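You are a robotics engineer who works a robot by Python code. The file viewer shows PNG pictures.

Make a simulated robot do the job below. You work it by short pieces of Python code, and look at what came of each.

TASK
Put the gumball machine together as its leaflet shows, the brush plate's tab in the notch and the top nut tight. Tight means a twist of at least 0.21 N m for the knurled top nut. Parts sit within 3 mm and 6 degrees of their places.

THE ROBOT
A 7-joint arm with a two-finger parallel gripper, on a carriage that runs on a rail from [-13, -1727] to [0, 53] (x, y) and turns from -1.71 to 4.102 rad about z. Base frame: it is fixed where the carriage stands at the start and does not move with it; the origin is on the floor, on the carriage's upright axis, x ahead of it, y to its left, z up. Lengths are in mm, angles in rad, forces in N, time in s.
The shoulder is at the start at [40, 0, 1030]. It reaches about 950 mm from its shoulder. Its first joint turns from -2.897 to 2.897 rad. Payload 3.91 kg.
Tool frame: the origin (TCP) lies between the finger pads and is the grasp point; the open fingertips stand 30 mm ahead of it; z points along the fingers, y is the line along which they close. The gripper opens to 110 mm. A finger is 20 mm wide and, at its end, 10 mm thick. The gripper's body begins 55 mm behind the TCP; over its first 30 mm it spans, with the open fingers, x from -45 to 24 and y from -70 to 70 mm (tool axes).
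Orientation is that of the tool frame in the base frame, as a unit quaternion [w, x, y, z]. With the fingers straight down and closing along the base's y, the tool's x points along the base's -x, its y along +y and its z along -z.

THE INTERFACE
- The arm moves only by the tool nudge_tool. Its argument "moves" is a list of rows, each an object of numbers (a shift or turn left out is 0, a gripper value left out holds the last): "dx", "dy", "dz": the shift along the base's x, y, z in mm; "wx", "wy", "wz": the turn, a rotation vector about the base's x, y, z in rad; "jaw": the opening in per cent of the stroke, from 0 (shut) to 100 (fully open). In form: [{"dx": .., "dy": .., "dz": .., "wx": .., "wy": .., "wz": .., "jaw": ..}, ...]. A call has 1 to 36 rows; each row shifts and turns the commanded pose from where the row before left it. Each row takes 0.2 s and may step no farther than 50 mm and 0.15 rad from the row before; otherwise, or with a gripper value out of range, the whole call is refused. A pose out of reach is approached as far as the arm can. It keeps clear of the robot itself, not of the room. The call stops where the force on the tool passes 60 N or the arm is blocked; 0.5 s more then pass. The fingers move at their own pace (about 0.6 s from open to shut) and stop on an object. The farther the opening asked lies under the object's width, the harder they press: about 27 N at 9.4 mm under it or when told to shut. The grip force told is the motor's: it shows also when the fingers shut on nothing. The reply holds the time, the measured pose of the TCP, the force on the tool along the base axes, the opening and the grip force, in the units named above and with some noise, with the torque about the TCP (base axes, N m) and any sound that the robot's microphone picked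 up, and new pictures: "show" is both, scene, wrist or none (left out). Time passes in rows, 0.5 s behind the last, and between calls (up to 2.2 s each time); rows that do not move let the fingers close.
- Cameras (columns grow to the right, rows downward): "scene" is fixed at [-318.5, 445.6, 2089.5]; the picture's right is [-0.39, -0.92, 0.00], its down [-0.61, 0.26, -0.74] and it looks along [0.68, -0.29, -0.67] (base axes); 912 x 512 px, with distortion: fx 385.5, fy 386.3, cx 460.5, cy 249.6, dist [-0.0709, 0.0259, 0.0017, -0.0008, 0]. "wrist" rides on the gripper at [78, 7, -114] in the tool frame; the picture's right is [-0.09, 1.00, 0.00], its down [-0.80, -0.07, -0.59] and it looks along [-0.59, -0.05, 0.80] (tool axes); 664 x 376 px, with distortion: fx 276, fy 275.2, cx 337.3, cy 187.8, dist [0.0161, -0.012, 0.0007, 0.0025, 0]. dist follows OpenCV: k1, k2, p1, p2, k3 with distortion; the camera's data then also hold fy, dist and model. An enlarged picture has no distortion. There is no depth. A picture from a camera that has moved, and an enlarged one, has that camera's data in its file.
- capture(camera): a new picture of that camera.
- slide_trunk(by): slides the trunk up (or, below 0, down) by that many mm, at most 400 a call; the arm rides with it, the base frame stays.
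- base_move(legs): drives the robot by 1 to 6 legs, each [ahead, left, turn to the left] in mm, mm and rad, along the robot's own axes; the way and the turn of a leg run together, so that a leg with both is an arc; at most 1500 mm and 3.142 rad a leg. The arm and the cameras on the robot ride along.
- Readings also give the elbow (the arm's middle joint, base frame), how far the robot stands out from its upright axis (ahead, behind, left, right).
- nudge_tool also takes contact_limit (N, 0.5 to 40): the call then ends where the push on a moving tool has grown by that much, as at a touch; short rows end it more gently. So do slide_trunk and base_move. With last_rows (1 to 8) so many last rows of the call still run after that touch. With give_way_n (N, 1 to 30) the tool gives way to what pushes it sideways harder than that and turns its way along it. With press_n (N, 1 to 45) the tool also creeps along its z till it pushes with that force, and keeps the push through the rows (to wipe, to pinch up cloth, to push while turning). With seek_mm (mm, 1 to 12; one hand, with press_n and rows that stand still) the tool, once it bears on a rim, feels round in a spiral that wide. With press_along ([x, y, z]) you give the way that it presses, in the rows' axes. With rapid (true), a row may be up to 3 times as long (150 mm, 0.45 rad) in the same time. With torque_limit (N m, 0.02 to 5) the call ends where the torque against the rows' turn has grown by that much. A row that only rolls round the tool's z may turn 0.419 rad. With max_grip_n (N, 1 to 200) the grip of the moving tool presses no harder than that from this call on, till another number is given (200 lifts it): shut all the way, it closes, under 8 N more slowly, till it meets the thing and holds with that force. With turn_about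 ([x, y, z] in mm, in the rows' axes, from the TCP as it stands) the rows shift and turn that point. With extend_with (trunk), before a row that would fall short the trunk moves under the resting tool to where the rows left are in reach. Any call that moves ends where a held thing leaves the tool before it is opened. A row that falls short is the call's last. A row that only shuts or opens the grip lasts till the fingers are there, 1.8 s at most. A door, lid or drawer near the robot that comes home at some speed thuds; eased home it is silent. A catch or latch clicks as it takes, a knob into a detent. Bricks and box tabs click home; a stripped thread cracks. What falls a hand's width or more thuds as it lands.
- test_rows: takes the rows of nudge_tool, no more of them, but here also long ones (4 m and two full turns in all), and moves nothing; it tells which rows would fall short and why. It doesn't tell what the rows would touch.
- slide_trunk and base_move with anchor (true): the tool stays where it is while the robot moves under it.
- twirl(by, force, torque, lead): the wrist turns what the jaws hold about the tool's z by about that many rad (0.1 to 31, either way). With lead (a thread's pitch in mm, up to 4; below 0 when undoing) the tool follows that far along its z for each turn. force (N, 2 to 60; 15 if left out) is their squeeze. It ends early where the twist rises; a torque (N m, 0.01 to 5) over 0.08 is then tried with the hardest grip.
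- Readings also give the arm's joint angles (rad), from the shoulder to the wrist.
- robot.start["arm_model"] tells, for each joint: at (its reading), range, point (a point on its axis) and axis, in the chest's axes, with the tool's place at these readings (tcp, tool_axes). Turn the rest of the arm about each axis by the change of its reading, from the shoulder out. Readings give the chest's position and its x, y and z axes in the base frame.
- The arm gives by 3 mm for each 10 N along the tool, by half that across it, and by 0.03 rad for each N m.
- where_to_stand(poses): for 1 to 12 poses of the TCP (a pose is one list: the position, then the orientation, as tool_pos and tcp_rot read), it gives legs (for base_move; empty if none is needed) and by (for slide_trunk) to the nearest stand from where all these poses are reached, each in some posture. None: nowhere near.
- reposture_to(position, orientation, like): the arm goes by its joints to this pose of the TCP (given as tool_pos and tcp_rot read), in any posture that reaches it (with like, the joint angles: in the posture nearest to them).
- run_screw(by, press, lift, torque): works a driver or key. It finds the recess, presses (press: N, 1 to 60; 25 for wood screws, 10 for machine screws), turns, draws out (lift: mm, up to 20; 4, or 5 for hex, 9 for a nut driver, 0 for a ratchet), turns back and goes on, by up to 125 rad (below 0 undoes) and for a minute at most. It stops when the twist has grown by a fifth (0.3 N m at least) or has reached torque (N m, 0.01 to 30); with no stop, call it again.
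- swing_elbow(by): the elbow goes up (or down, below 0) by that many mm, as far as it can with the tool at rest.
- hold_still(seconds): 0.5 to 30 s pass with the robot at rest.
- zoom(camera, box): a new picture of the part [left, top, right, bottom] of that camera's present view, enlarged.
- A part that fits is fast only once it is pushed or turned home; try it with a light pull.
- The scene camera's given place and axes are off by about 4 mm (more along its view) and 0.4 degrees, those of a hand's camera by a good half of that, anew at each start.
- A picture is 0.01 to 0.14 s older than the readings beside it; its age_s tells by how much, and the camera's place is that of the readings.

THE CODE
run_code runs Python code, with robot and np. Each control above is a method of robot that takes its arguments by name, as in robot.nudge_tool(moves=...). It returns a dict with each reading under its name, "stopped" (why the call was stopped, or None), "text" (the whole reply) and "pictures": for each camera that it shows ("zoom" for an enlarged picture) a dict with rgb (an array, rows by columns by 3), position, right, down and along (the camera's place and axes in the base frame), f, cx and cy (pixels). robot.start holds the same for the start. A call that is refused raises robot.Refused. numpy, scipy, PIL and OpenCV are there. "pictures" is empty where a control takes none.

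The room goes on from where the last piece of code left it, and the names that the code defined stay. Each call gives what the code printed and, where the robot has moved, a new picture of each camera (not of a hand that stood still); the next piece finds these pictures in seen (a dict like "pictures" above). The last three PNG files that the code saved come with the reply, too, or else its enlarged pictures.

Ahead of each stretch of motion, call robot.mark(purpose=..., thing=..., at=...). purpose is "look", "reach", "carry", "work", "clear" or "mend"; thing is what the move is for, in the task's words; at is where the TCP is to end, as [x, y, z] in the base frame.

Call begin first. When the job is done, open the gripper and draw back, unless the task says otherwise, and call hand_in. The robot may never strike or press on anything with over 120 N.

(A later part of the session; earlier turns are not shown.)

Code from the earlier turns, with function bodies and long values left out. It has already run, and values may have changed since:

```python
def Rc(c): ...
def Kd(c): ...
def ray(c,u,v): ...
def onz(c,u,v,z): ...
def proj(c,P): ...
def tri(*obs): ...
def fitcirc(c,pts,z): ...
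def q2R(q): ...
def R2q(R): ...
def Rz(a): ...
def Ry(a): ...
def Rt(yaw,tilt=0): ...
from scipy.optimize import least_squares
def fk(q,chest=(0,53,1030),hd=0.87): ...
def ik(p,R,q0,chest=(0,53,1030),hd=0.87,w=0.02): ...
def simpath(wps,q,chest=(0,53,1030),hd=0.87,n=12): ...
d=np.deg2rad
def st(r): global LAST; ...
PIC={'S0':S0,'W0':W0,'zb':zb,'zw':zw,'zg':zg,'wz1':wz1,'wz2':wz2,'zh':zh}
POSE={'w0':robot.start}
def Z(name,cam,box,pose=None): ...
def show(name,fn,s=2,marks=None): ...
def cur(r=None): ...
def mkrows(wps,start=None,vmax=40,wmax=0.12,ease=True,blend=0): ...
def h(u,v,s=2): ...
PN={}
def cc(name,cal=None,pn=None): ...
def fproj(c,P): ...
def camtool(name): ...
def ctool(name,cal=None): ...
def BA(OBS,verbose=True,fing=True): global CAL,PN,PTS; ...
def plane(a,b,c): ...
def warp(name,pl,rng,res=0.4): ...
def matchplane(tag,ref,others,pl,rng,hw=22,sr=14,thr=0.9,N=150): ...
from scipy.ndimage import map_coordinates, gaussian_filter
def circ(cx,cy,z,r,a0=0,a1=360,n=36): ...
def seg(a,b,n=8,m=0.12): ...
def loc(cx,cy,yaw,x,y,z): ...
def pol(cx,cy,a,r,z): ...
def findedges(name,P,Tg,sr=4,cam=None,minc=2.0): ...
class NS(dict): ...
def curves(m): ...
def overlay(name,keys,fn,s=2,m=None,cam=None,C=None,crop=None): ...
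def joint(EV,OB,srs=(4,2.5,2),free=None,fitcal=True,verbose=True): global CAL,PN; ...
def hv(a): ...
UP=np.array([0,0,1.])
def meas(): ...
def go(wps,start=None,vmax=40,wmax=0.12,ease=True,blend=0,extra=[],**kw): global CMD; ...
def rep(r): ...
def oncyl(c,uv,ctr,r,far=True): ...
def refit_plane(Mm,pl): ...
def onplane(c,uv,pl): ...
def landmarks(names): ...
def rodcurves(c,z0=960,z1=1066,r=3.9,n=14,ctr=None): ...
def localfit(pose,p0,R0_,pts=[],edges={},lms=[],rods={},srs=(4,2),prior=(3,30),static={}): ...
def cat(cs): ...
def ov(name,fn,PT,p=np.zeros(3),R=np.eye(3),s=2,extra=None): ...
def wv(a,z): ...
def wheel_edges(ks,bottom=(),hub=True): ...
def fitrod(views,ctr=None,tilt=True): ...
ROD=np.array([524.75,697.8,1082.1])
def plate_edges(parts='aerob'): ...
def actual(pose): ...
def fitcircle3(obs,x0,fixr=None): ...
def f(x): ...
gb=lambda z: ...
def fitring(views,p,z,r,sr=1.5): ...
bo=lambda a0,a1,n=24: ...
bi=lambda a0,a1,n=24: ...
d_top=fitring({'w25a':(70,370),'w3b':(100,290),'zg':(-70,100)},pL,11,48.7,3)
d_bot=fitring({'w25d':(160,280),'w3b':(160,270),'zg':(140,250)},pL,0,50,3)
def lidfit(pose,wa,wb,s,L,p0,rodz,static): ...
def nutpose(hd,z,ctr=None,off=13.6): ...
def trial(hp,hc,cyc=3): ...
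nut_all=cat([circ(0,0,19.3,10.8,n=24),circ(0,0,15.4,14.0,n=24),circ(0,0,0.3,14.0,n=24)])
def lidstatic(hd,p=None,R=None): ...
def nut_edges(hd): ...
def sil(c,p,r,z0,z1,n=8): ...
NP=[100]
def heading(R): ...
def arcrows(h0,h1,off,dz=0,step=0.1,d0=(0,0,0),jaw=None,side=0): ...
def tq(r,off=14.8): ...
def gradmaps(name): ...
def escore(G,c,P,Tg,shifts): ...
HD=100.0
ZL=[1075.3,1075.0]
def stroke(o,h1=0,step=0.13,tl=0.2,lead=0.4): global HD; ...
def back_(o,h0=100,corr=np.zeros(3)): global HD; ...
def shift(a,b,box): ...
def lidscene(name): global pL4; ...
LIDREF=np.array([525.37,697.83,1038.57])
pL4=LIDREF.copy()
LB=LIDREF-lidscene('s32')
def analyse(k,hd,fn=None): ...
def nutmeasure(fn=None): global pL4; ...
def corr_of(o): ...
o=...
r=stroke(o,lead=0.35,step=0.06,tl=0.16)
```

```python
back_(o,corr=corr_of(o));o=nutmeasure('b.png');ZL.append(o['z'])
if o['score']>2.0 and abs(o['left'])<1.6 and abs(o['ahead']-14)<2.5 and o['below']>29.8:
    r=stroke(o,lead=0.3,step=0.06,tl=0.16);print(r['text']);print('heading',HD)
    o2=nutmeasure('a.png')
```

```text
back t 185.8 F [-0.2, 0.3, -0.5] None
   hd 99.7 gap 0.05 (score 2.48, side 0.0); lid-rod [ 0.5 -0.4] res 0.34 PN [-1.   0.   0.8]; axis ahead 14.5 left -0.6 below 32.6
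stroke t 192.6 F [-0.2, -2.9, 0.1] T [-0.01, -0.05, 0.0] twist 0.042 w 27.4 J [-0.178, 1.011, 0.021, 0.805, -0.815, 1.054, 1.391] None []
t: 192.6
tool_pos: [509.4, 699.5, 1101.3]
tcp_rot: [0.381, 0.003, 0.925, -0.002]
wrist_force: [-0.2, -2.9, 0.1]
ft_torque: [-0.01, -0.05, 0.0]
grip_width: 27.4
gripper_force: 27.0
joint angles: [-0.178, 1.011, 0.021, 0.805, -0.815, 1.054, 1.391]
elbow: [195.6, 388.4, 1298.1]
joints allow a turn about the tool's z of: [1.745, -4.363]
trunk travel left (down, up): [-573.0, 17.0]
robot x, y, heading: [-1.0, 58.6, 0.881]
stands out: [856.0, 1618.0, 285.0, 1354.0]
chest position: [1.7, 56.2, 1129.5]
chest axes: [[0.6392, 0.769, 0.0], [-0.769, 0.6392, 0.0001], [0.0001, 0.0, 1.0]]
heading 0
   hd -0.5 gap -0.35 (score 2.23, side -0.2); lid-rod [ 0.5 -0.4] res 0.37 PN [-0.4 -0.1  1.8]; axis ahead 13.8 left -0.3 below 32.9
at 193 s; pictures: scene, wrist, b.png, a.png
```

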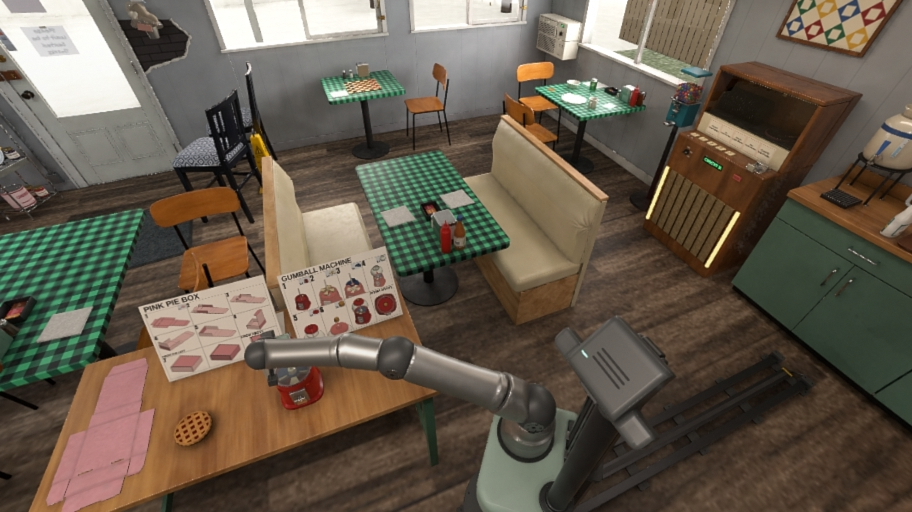

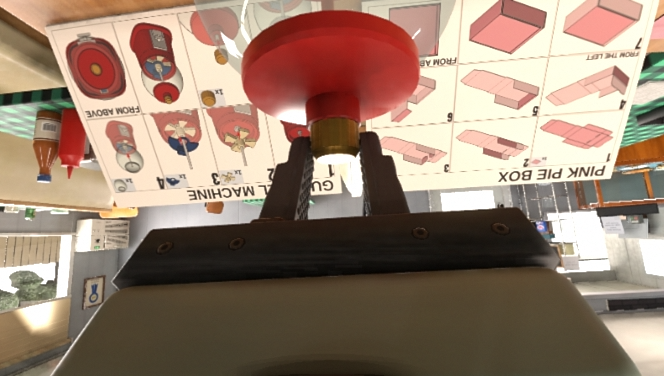

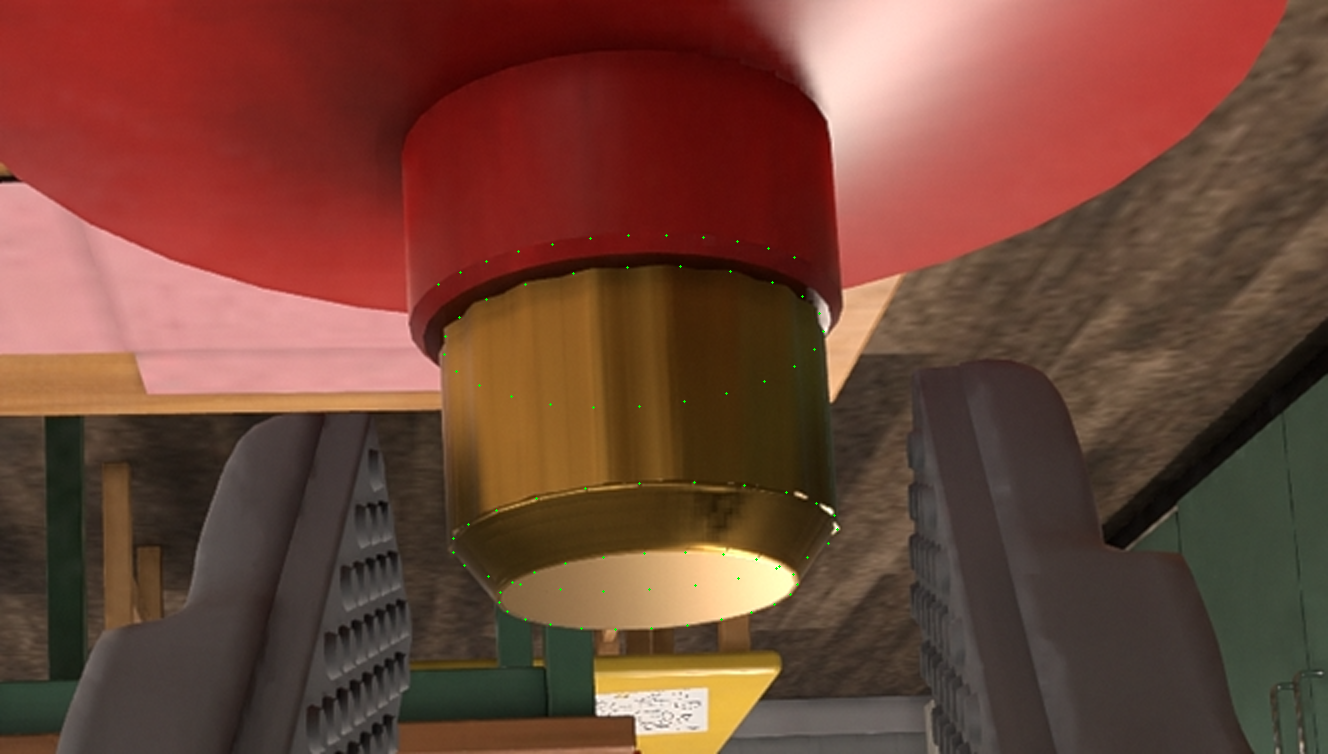

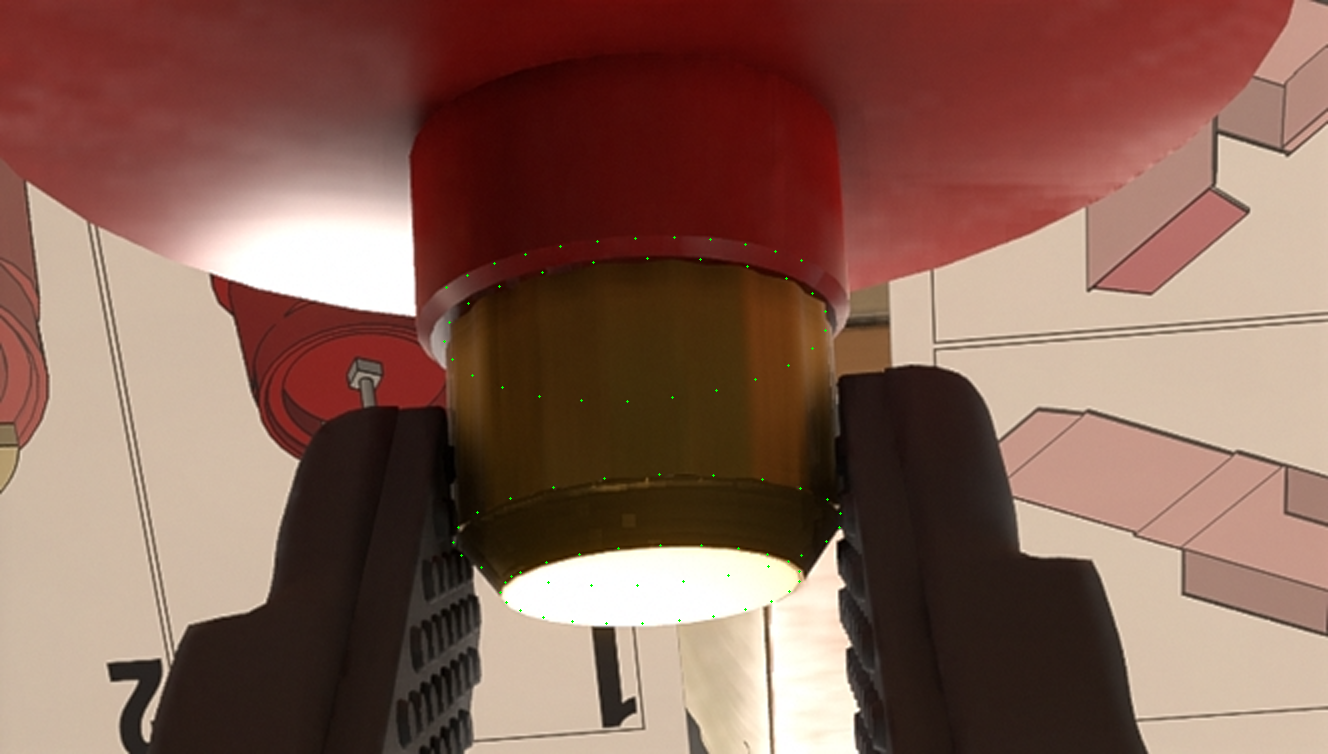

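```python
back_(o,corr=corr_of(o));o=nutmeasure('b.png');ZL.append(o['z'])
if o['score']>2.0 and abs(o['left'])<1.6 and abs(o['ahead']-14)<2.5 and o['below']>29.8:
    r=stroke(o,lead=0.2,step=0.05,tl=0.16);print(r['text']);print('heading',HD)
    o2=nutmeasure('a.png')
```

```text
back t 196.1 F [0.1, -0.3, 0.1] None
   hd 99.5 gap -0.30 (score 2.40, side -0.1); lid-rod [ 0.2 -0.3] res 0.44 PN [-0.6  0.4  0.9]; axis ahead 12.9 left -0.4 below 32.8
Traceback (most recent call last):
  File "code80", line 4, in <module>
    r=stroke(o,lead=0.2,step=0.05,tl=0.16);print(r['text']);print('heading',HD)
  File "code73", line 6, in stroke
    r=robot.nudge_tool(moves=rows,torque_limit=tl);globals()['LAST']=r
Refused: the rows must be a list of 1 to 36 entries
at 196 s; pictures: scene, wrist, b.png
```

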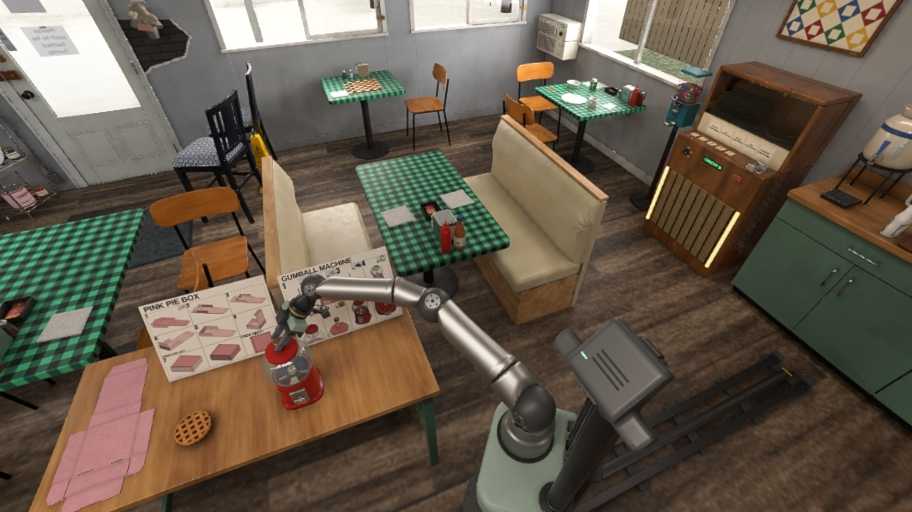

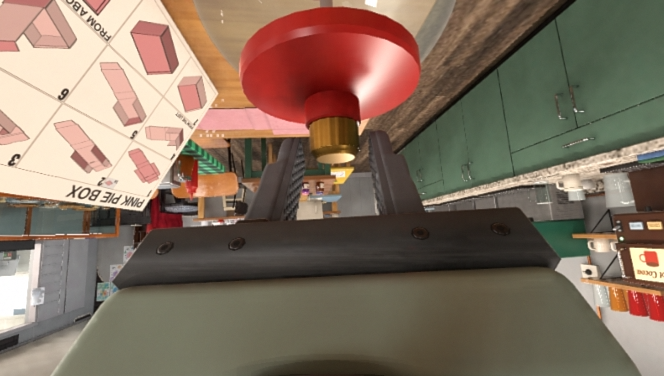

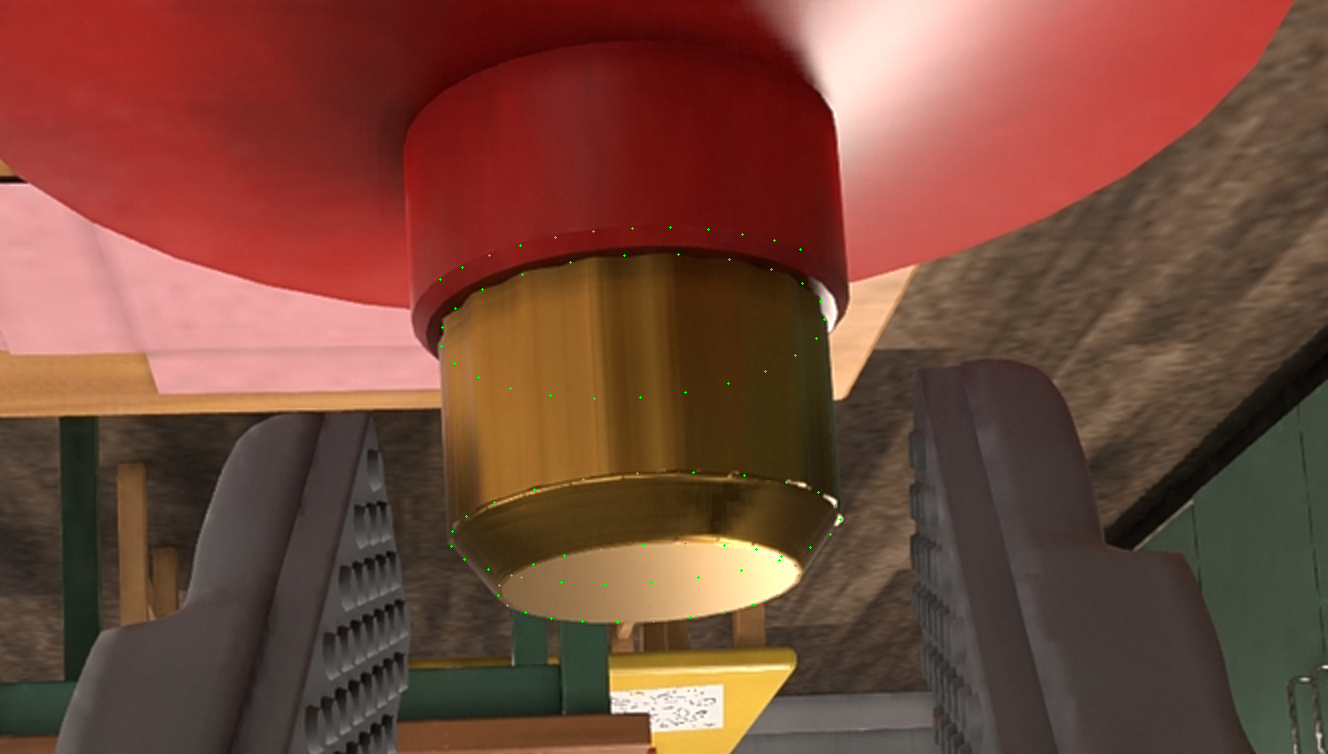

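```python
r=stroke(o,lead=0.2,step=0.054,tl=0.16);print(r['text']);print('heading',HD)
o2=nutmeasure('a.png')
```

```text
stroke t 200.4 F [-1.1, 1.6, 0.7] T [0.01, 0.03, -0.02] twist -0.043 w 26.7 J [0.407, 0.876, 0.684, 1.251, -0.773, 0.424, 0.304] stopped in row 16: the torque grew by the amount asked; the commanded pose is now the measured one []
t: 200.4
tool_pos: [518.1, 687.9, 1103.1]
tcp_rot: [0.332, -0.456, 0.803, 0.191]
wrist_force: [-1.1, 1.6, 0.7]
ft_torque: [0.01, 0.03, -0.02]
grip_width: 26.7
gripper_force: 27.5
joint angles: [0.407, 0.876, 0.684, 1.251, -0.773, 0.424, 0.304]
elbow: [292.6, 248.4, 1349.9]
joints allow a turn about the tool's z of: [3.84, -3.491]
trunk travel left (down, up): [-573.0, 17.0]
robot x, y, heading: [-1.0, 58.6, 0.881]
stands out: [847.0, 1618.0, 286.0, 1354.0]
chest position: [-0.0, 56.8, 1127.4]
chest axes: [[0.6392, 0.769, 0.0001], [-0.769, 0.6392, -0.0002], [-0.0002, 0.0001, 1.0]]
stopped in row 16: the torque grew by the amount asked; the commanded pose is now the measured one
heading 59.61743106724535
   hd 59.6 gap -0.25 (score 2.20, side -0.1); lid-rod [ 0.2 -0.3] res 0.32 PN [-0.6  0.7  0.6]; axis ahead 12.6 left 0.0 below 33.3
at 200 s; pictures: scene, wrist, a.png
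```

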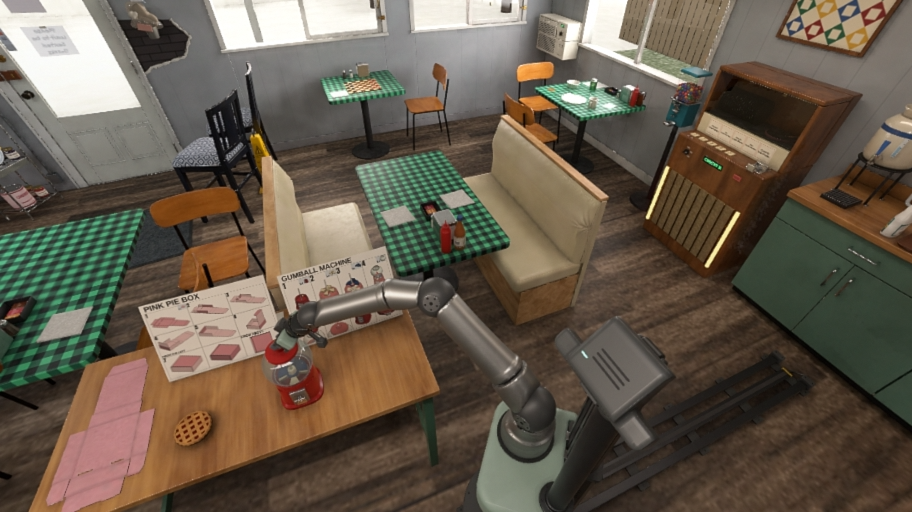

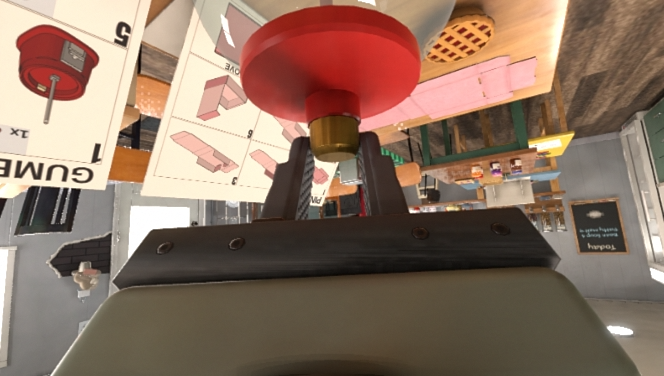

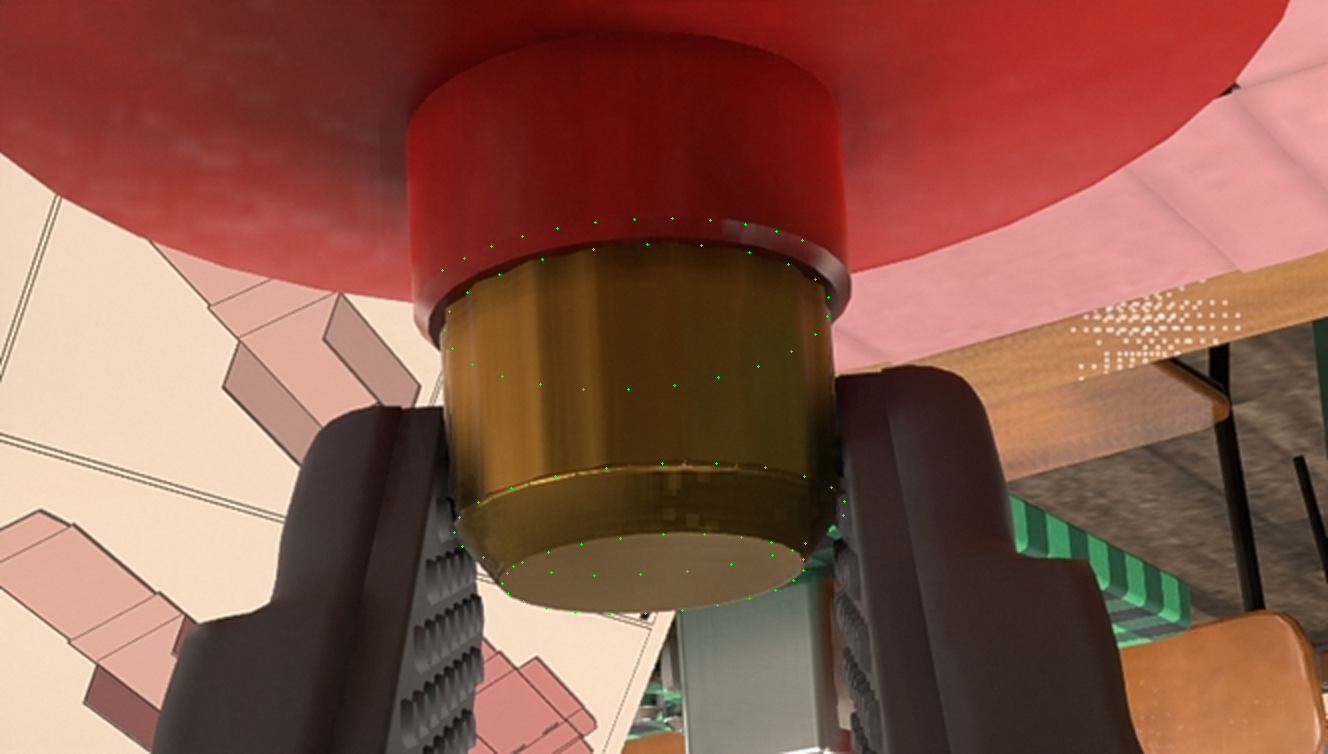

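```python
def basecheck():
    Z('sB','scene',[255,320,340,400]);a=PIC['s32']['rgb'].astype(float);b=PIC['sB']['rgb'].astype(float)
    return {nm:shift(a,b,box) for nm,box in dict(coin=(395,425,530,500),hub=(385,290,470,365),foot=(560,295,635,470)).items()}
print(basecheck())
def tstep(deg):
    global HD
    dp=-12.7*(hv(HD-deg)-hv(HD));r=robot.nudge_tool(moves=[dict(dx=float(dp[0]),dy=float(dp[1]),wz=float(-d(deg)))],torque_limit=0.4);globals()['LAST']=r;HD-=deg
    t=tq(r,12.7);print('t',r['t'],'cmd hd %.1f meas %.1f'%(HD,heading(meas()[1])),'F',r['wrist_force'],'T',r['ft_torque'],'twist %.3f'%t,'w',r['grip_width'],r['stopped'],basecheck()['coin'],[l for l in r['text'].split('\n') if any(w in l for w in('sound','heard','crack','click'))]);return t,r
for i in range(3):
    t,r=tstep(1.2)
    if t>0.28 or r['stopped']: break
```

```text
{'coin': (-0.68, -0.1, 0.97), 'hub': (0.03, 0.34, 0.99), 'foot': (-0.15, 0.01, 0.99)}
t 200.9 cmd hd 58.4 meas 58.8 F [0.4, 1.1, 0.2] T [0.04, 0.04, 0.15] twist 0.147 w 26.7 None (-0.68, -0.1, 0.97) []
t 201.4 cmd hd 57.2 meas 57.3 F [0.2, 0.1, 0.8] T [0.0, -0.02, 0.15] twist 0.151 w 26.7 None (-0.67, -0.1, 0.97) []
t 201.9 cmd hd 56.0 meas 56.0 F [2.9, -0.6, 1.2] T [-0.02, 0.01, 0.13] twist 0.165 w 26.7 None (-0.67, -0.1, 0.97) []
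at 202 s; pictures: scene, wrist, 439_zoom.png, 442_zoom.png, 445_zoom.png
```

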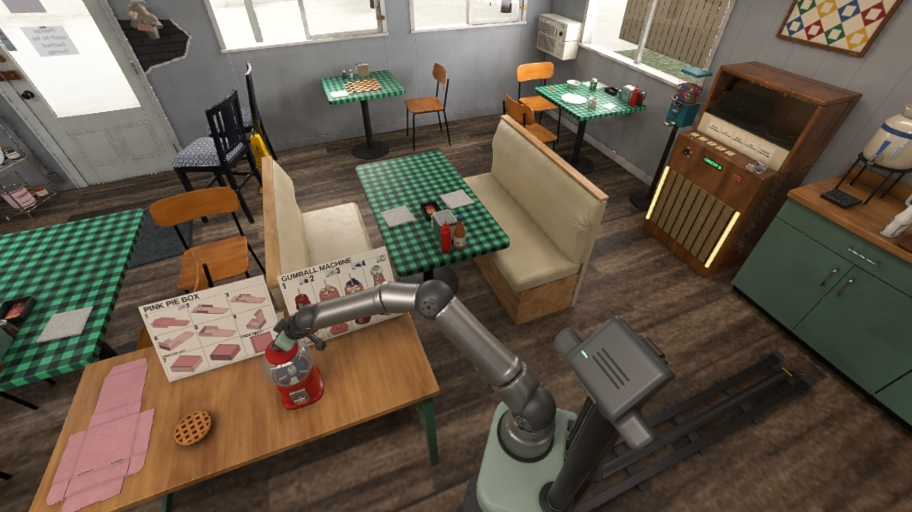

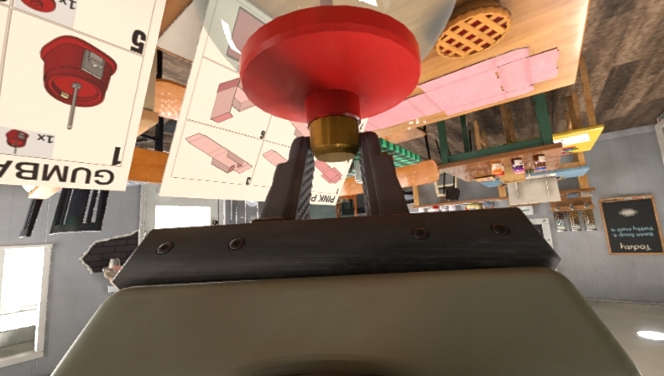

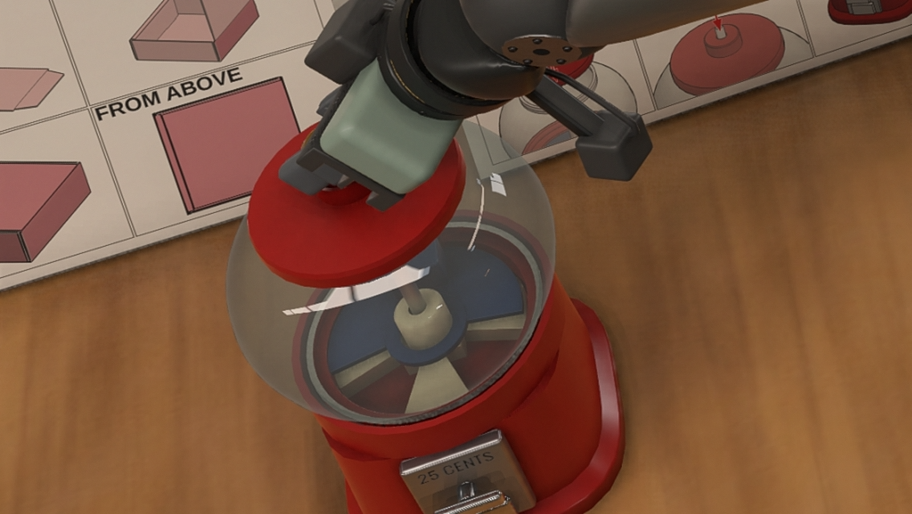

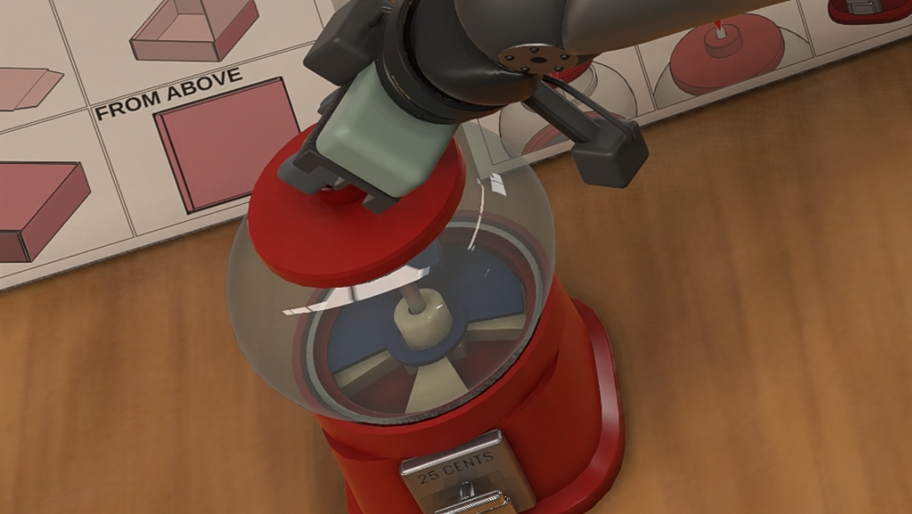

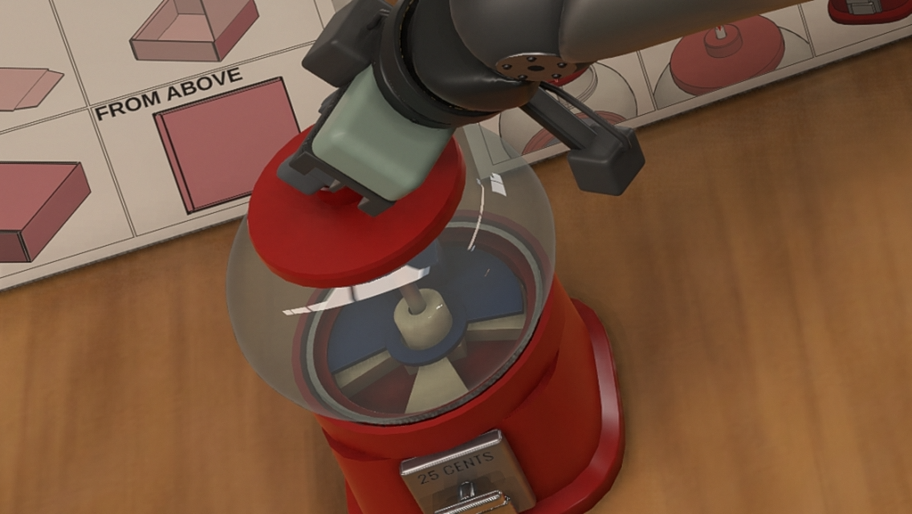

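```python
def tstep(deg):
    global HD
    r=robot.nudge_tool(moves=arcrows(HD,HD-deg,12.7,dz=-deg*0.0035,step=0.05),torque_limit=0.3);globals()['LAST']=r;HD-=deg
    t=tq(r,12.7);print('t',r['t'],'cmd hd %.1f meas %.1f'%(HD,heading(meas()[1])),'F',r['wrist_force'],'T',r['ft_torque'],'twist %.3f'%t,'w',r['grip_width'],r['stopped'],basecheck()['coin'],[l for l in r['text'].split('\n') if any(w in l for w in('sound','heard','crack','click'))]);return t,r
for i in range(3):
    t,r=tstep(8)
    if t>0.275 or r['stopped']: break
o2=nutmeasure('a.png')
```

```text
t 202.9 cmd hd 48.0 meas 48.5 F [2.0, -1.1, 0.0] T [0.01, 0.01, 0.2] twist 0.228 w 26.7 None (-0.67, -0.1, 0.97) []
t 204.1 cmd hd 40.0 meas 40.2 F [-1.4, -1.3, -0.2] T [0.02, 0.02, 0.29] twist 0.291 w 26.7 None (-0.69, -0.1, 0.97) []
   hd 40.2 gap -0.55 (score 2.29, side -0.1); lid-rod [ 0.2 -0.3] res 0.38 PN [0.3 1.  2.1]; axis ahead 12.4 left -0.0 below 33.6
at 204 s; pictures: scene, wrist, a.png
```

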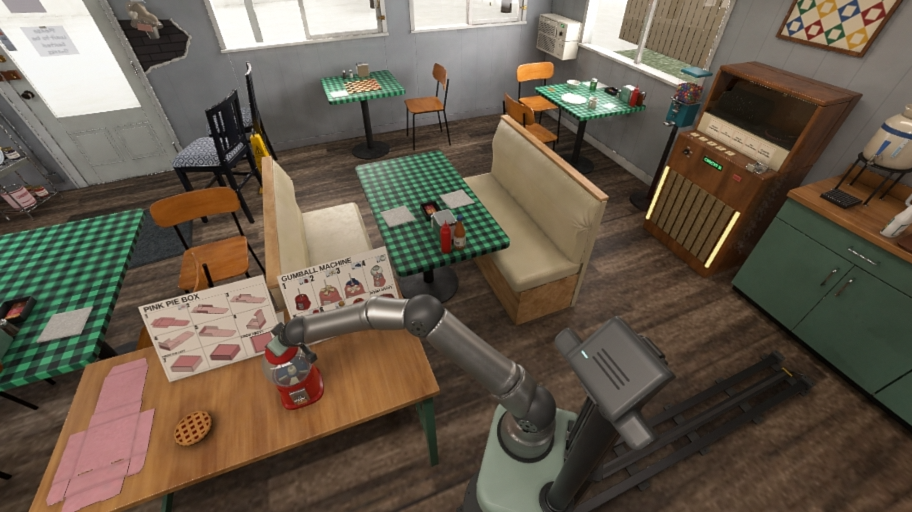

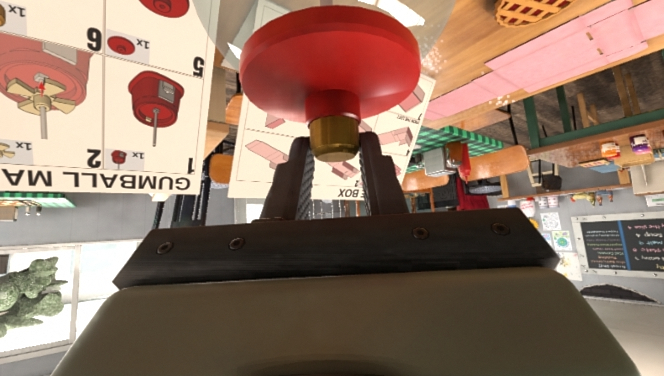

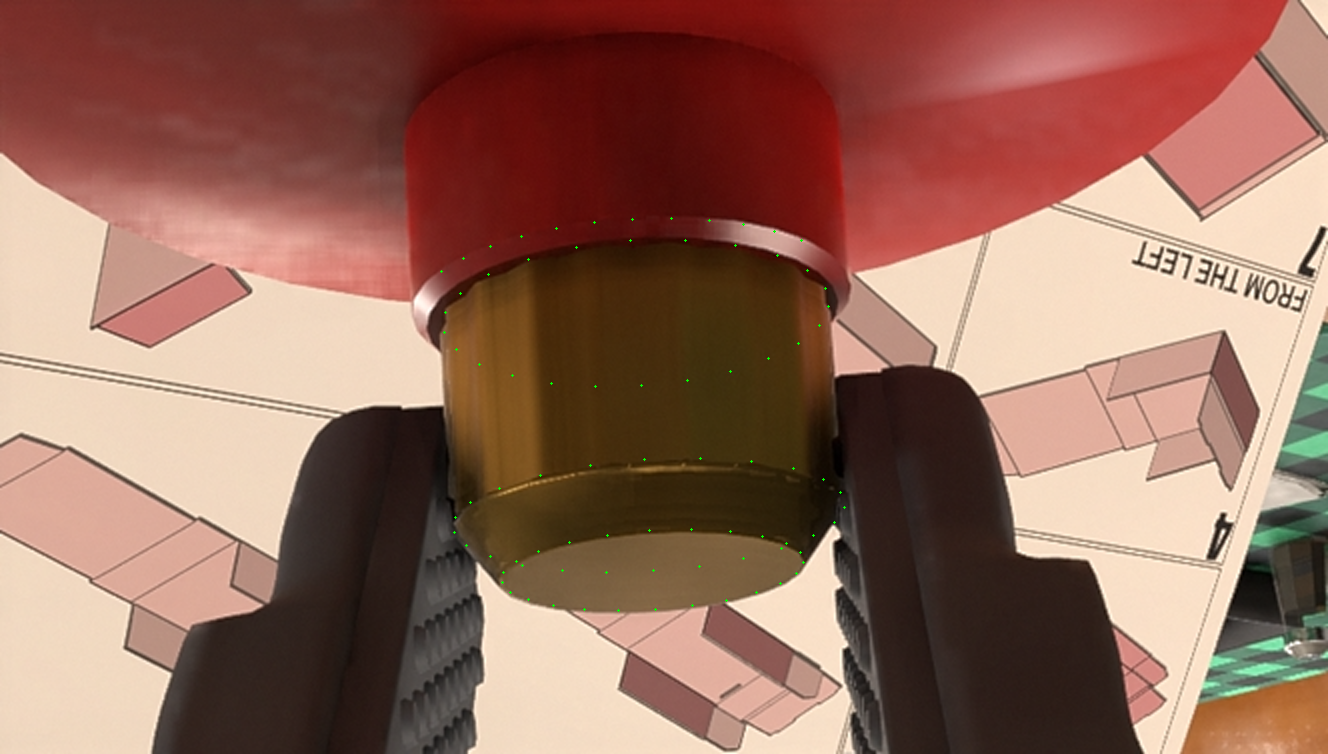

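```python
import inspect
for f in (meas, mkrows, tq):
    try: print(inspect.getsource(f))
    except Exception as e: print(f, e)
r=robot.hold_still(seconds=0.5)
print(r['text'])
try: print('tq', tq(r,12.7))
except Exception as e: print(e)
p,R=meas(); print(p,R)
back=p-110*R[:,2]
rows=mkrows([(back,R,110)],(p,R),vmax=30)
print(back); 
for x in rows: print(x)
```

```text
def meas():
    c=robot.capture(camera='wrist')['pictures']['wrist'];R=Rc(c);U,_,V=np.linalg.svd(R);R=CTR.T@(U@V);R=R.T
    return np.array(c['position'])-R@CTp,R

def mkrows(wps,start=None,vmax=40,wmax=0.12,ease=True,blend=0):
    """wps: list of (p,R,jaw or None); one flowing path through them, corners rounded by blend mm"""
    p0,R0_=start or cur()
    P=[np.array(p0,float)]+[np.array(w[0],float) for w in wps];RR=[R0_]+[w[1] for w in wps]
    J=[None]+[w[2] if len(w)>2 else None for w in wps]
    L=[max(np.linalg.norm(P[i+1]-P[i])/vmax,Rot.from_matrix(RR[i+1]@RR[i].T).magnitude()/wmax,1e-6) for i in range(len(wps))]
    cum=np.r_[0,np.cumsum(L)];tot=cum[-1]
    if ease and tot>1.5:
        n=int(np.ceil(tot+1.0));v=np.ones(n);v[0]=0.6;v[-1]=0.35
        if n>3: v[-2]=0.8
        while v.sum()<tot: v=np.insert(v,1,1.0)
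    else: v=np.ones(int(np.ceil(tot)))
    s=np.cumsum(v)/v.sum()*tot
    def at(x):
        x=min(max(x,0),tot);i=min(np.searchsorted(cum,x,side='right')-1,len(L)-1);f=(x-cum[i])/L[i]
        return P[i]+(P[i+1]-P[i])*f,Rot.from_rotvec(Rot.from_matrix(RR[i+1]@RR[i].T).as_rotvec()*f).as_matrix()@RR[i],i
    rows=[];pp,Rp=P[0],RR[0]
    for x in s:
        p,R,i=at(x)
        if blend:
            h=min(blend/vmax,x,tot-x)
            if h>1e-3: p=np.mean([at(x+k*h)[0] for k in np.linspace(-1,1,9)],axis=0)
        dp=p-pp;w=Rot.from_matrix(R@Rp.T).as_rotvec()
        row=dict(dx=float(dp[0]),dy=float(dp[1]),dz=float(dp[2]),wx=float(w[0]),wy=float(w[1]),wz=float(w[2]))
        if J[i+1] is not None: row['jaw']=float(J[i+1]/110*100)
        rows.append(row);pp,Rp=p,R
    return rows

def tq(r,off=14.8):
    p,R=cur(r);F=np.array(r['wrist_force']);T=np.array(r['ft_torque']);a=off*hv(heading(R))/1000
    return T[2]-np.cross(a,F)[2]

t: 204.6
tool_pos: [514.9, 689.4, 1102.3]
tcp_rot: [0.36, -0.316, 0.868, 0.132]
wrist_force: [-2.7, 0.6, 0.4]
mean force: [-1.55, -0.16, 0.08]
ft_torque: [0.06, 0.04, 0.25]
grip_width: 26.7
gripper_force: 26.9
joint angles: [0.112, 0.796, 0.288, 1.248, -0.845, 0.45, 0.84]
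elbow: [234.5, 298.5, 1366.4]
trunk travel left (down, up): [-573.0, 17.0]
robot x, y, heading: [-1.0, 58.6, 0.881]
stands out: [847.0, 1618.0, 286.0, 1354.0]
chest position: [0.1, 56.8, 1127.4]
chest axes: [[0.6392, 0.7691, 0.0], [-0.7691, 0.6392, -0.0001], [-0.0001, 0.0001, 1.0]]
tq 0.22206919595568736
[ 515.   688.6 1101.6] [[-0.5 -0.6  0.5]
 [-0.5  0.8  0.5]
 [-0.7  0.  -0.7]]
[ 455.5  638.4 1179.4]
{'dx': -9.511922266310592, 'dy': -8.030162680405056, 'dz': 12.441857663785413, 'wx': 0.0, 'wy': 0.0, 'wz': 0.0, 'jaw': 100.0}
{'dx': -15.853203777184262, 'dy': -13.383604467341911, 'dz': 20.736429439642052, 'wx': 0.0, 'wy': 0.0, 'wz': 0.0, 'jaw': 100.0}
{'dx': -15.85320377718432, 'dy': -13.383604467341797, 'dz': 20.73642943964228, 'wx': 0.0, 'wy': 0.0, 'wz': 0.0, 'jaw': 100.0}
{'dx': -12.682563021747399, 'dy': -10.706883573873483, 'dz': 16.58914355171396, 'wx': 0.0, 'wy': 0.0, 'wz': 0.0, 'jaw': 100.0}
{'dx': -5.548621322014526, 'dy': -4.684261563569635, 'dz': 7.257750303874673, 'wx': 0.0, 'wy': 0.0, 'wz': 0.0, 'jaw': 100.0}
at 205 s; pictures: scene, wrist
```

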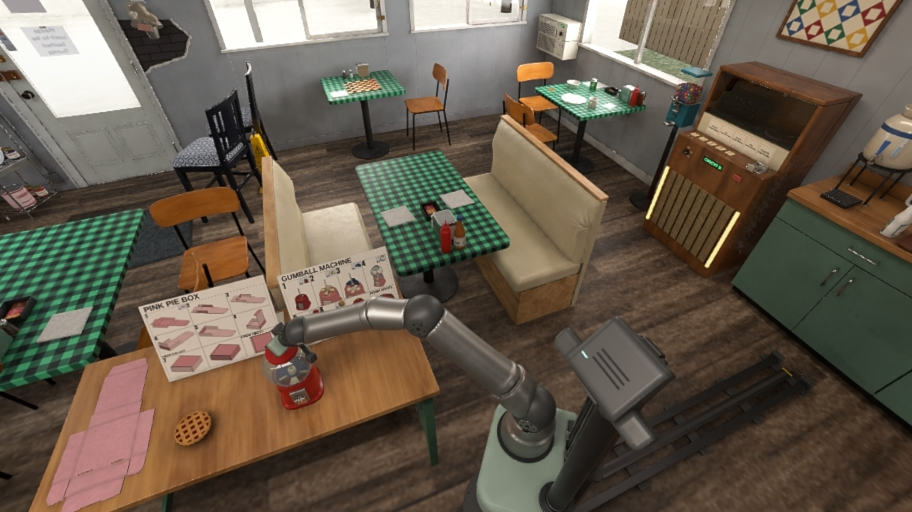

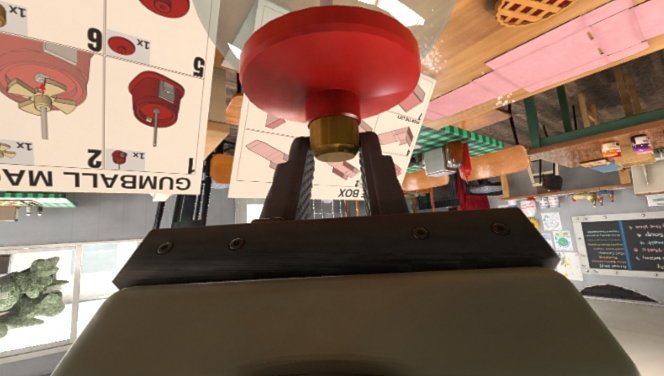

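```python
vals=[]
for i in range(14):
    r=robot.capture(camera='wrist')
    if 'ft_torque' not in r:
        print(r.keys()); break
    vals.append([*r['ft_torque'],*r['wrist_force'],tq(r,12.7)])
v=np.array(vals); np.set_printoptions(precision=3,suppress=True)
print(v); print(v.mean(0), v.std(0)); print(r['text'])
```

```text
dict_keys(['stopped', 'text', 'taken', 'pictures'])
[]
code85:8: RuntimeWarning: Mean of empty slice.
  print(v); print(v.mean(0), v.std(0)); print(r['text'])
numpy/_core/_methods.py:144: RuntimeWarning: invalid value encountered in scalar divide
  ret = ret.dtype.type(ret / rcount)
numpy/_core/_methods.py:222: RuntimeWarning: Degrees of freedom <= 0 for slice
  ret = _var(a, axis=axis, dtype=dtype, out=out, ddof=ddof,
numpy/_core/_methods.py:180: RuntimeWarning: invalid value encountered in divide
  arrmean = um.true_divide(arrmean, div, out=arrmean,
numpy/_core/_methods.py:214: RuntimeWarning: invalid value encountered in scalar divide
  ret = ret.dtype.type(ret / rcount)
nan nan
taken
at 205 s; pictures: none, as the robot has not moved
```

```python
vals=[]
for i in range(6):
    r=robot.hold_still(seconds=0.5)
    vals.append([*r['ft_torque'],*r['wrist_force'],tq(r,12.7)])
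v=np.array(vals)
print(v); print(v.mean(0), v.std(0)); print(r['text']); print(heading(meas()[1]), HD)
```

```text
[[ 0.03   0.06   0.2   -2.8    1.     0.5    0.167]
 [-0.03   0.     0.24  -2.5    0.4    0.4    0.216]
 [ 0.04   0.07   0.18  -1.9    0.6   -0.6    0.159]
 [ 0.03   0.06   0.19  -1.8    1.1   -0.9    0.165]
 [ 0.02   0.03   0.14  -2.3    0.3   -0.6    0.118]
 [ 0.07   0.05   0.11  -2.4    1.1   -0.2    0.08 ]]
[ 0.027  0.045  0.177 -2.283  0.75  -0.233  0.151] [0.03  0.024 0.042 0.344 0.33  0.525 0.043]
t: 207.6
tool_pos: [514.9, 689.4, 1102.3]
tcp_rot: [0.36, -0.313, 0.868, 0.134]
wrist_force: [-2.4, 1.1, -0.2]
mean force: [-2.49, 0.78, 0.23]
ft_torque: [0.07, 0.05, 0.11]
grip_width: 26.7
gripper_force: 27.4
joint angles: [0.11, 0.796, 0.286, 1.248, -0.845, 0.452, 0.845]
elbow: [229.5, 299.9, 1371.0]
trunk travel left (down, up): [-573.0, 17.0]
robot x, y, heading: [-1.0, 58.6, 0.881]
stands out: [847.0, 1618.0, 286.0, 1354.0]
chest position: [-0.0, 56.8, 1127.4]
chest axes: [[0.6392, 0.769, 0.0], [-0.769, 0.6392, -0.0002], [-0.0002, 0.0001, 1.0]]
40.013891051812394 40.01743106724534
at 208 s; pictures: scene, wrist
```

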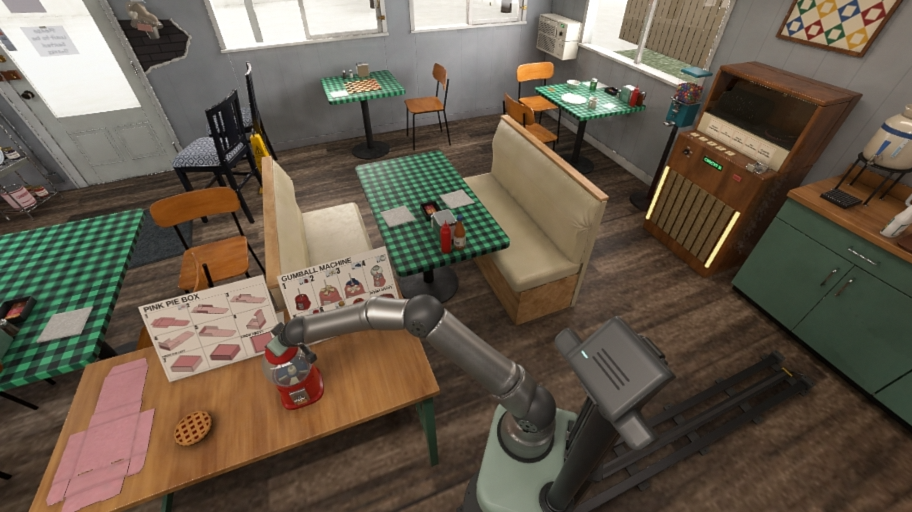

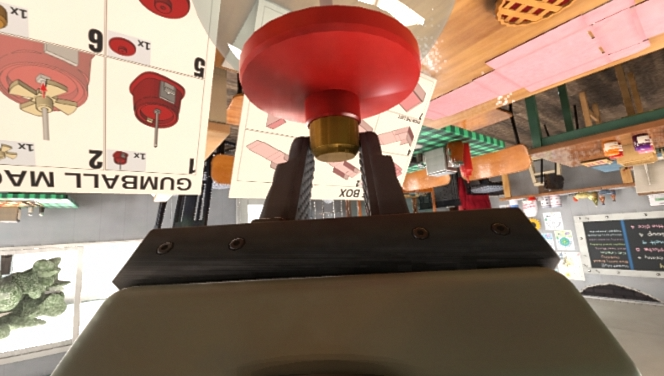

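```python
vals=[]
for i in range(8):
    r=robot.hold_still(seconds=0.5)
    vals.append([r['t'],*r['ft_torque'],*r['wrist_force'],tq(r,12.7)])
v=np.array(vals)
print(v); print(v.mean(0), v.std(0)); print(heading(meas()[1]), HD, basecheck())
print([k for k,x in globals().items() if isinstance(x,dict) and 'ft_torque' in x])
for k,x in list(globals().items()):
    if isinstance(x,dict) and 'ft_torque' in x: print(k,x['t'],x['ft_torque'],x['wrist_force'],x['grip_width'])
```

```text
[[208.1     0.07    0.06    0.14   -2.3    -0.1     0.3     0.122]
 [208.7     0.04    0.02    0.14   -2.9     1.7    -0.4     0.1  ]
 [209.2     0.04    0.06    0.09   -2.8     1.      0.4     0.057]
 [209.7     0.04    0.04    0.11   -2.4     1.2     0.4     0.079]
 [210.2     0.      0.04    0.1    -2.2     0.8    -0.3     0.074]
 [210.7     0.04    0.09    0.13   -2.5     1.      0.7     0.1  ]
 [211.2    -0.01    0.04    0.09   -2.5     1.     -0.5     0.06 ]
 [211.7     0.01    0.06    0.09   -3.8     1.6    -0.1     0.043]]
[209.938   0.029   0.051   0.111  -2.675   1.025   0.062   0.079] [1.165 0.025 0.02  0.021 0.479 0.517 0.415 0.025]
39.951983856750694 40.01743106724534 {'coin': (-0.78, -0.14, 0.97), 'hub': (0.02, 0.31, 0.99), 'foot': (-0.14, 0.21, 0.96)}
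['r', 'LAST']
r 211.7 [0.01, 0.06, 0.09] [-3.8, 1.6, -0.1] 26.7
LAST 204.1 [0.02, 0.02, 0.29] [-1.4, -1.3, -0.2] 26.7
at 212 s; pictures: scene, wrist, 479_zoom.png
```

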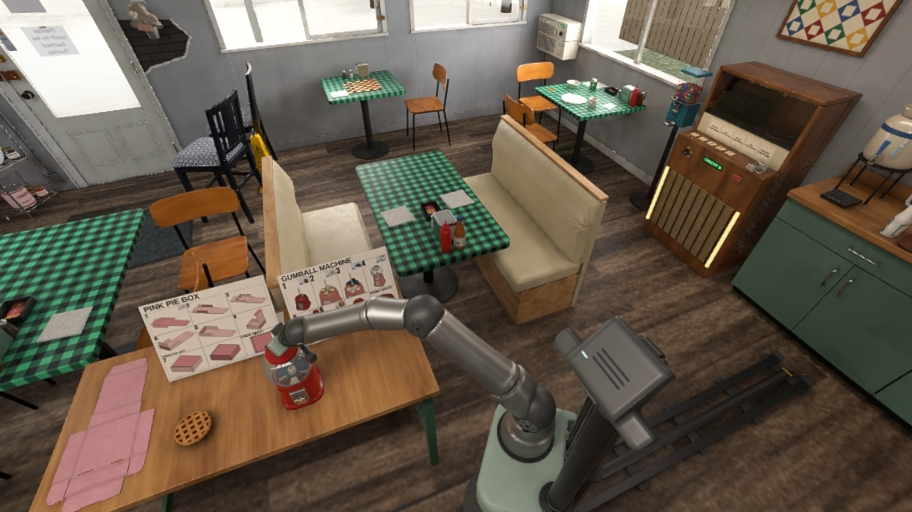

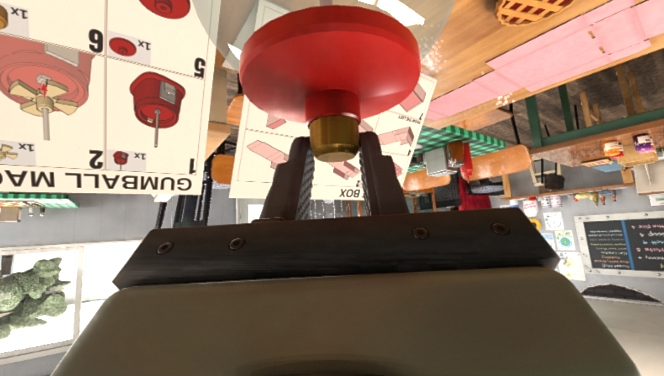

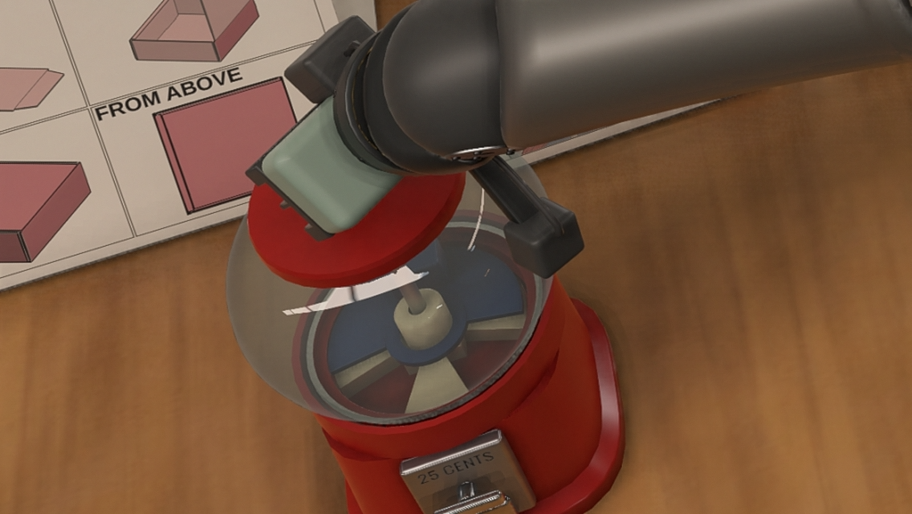

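```python
robot.hold_still(seconds=6)
vals=[]
for i in range(8):
    r=robot.hold_still(seconds=0.5)
    vals.append([r['t'],*r['ft_torque'],*r['wrist_force'],tq(r,12.7)])
v=np.array(vals)
print(v); print(v.mean(0), v.std(0)); print(heading(meas()[1]), HD, r['joint angles'] if 'joint angles' in r else r.keys())
```

```text
[[218.2     0.01    0.05    0.08   -2.3     0.8     0.2     0.053]
 [218.7     0.      0.09    0.11   -2.5     1.1     0.      0.079]
 [219.2     0.      0.11    0.08   -3.1     0.4     0.3     0.051]
 [219.8     0.02    0.05    0.1    -2.2     0.1     0.1     0.081]
 [220.3     0.01    0.07    0.07   -1.6     1.8    -1.1     0.039]
 [220.8     0.05    0.08    0.06   -2.3     1.4     0.3     0.028]
 [221.3     0.01    0.02    0.07   -3.      0.7     0.      0.039]
 [221.8     0.04    0.08    0.09   -3.2     1.      0.8     0.054]]
[220.012   0.017   0.069   0.083  -2.525   0.912   0.075   0.053] [1.187 0.017 0.026 0.016 0.509 0.506 0.504 0.018]
39.92094061674925 40.01743106724534 [0.11, 0.796, 0.284, 1.246, -0.845, 0.454, 0.845]
at 222 s; pictures: scene, wrist
```

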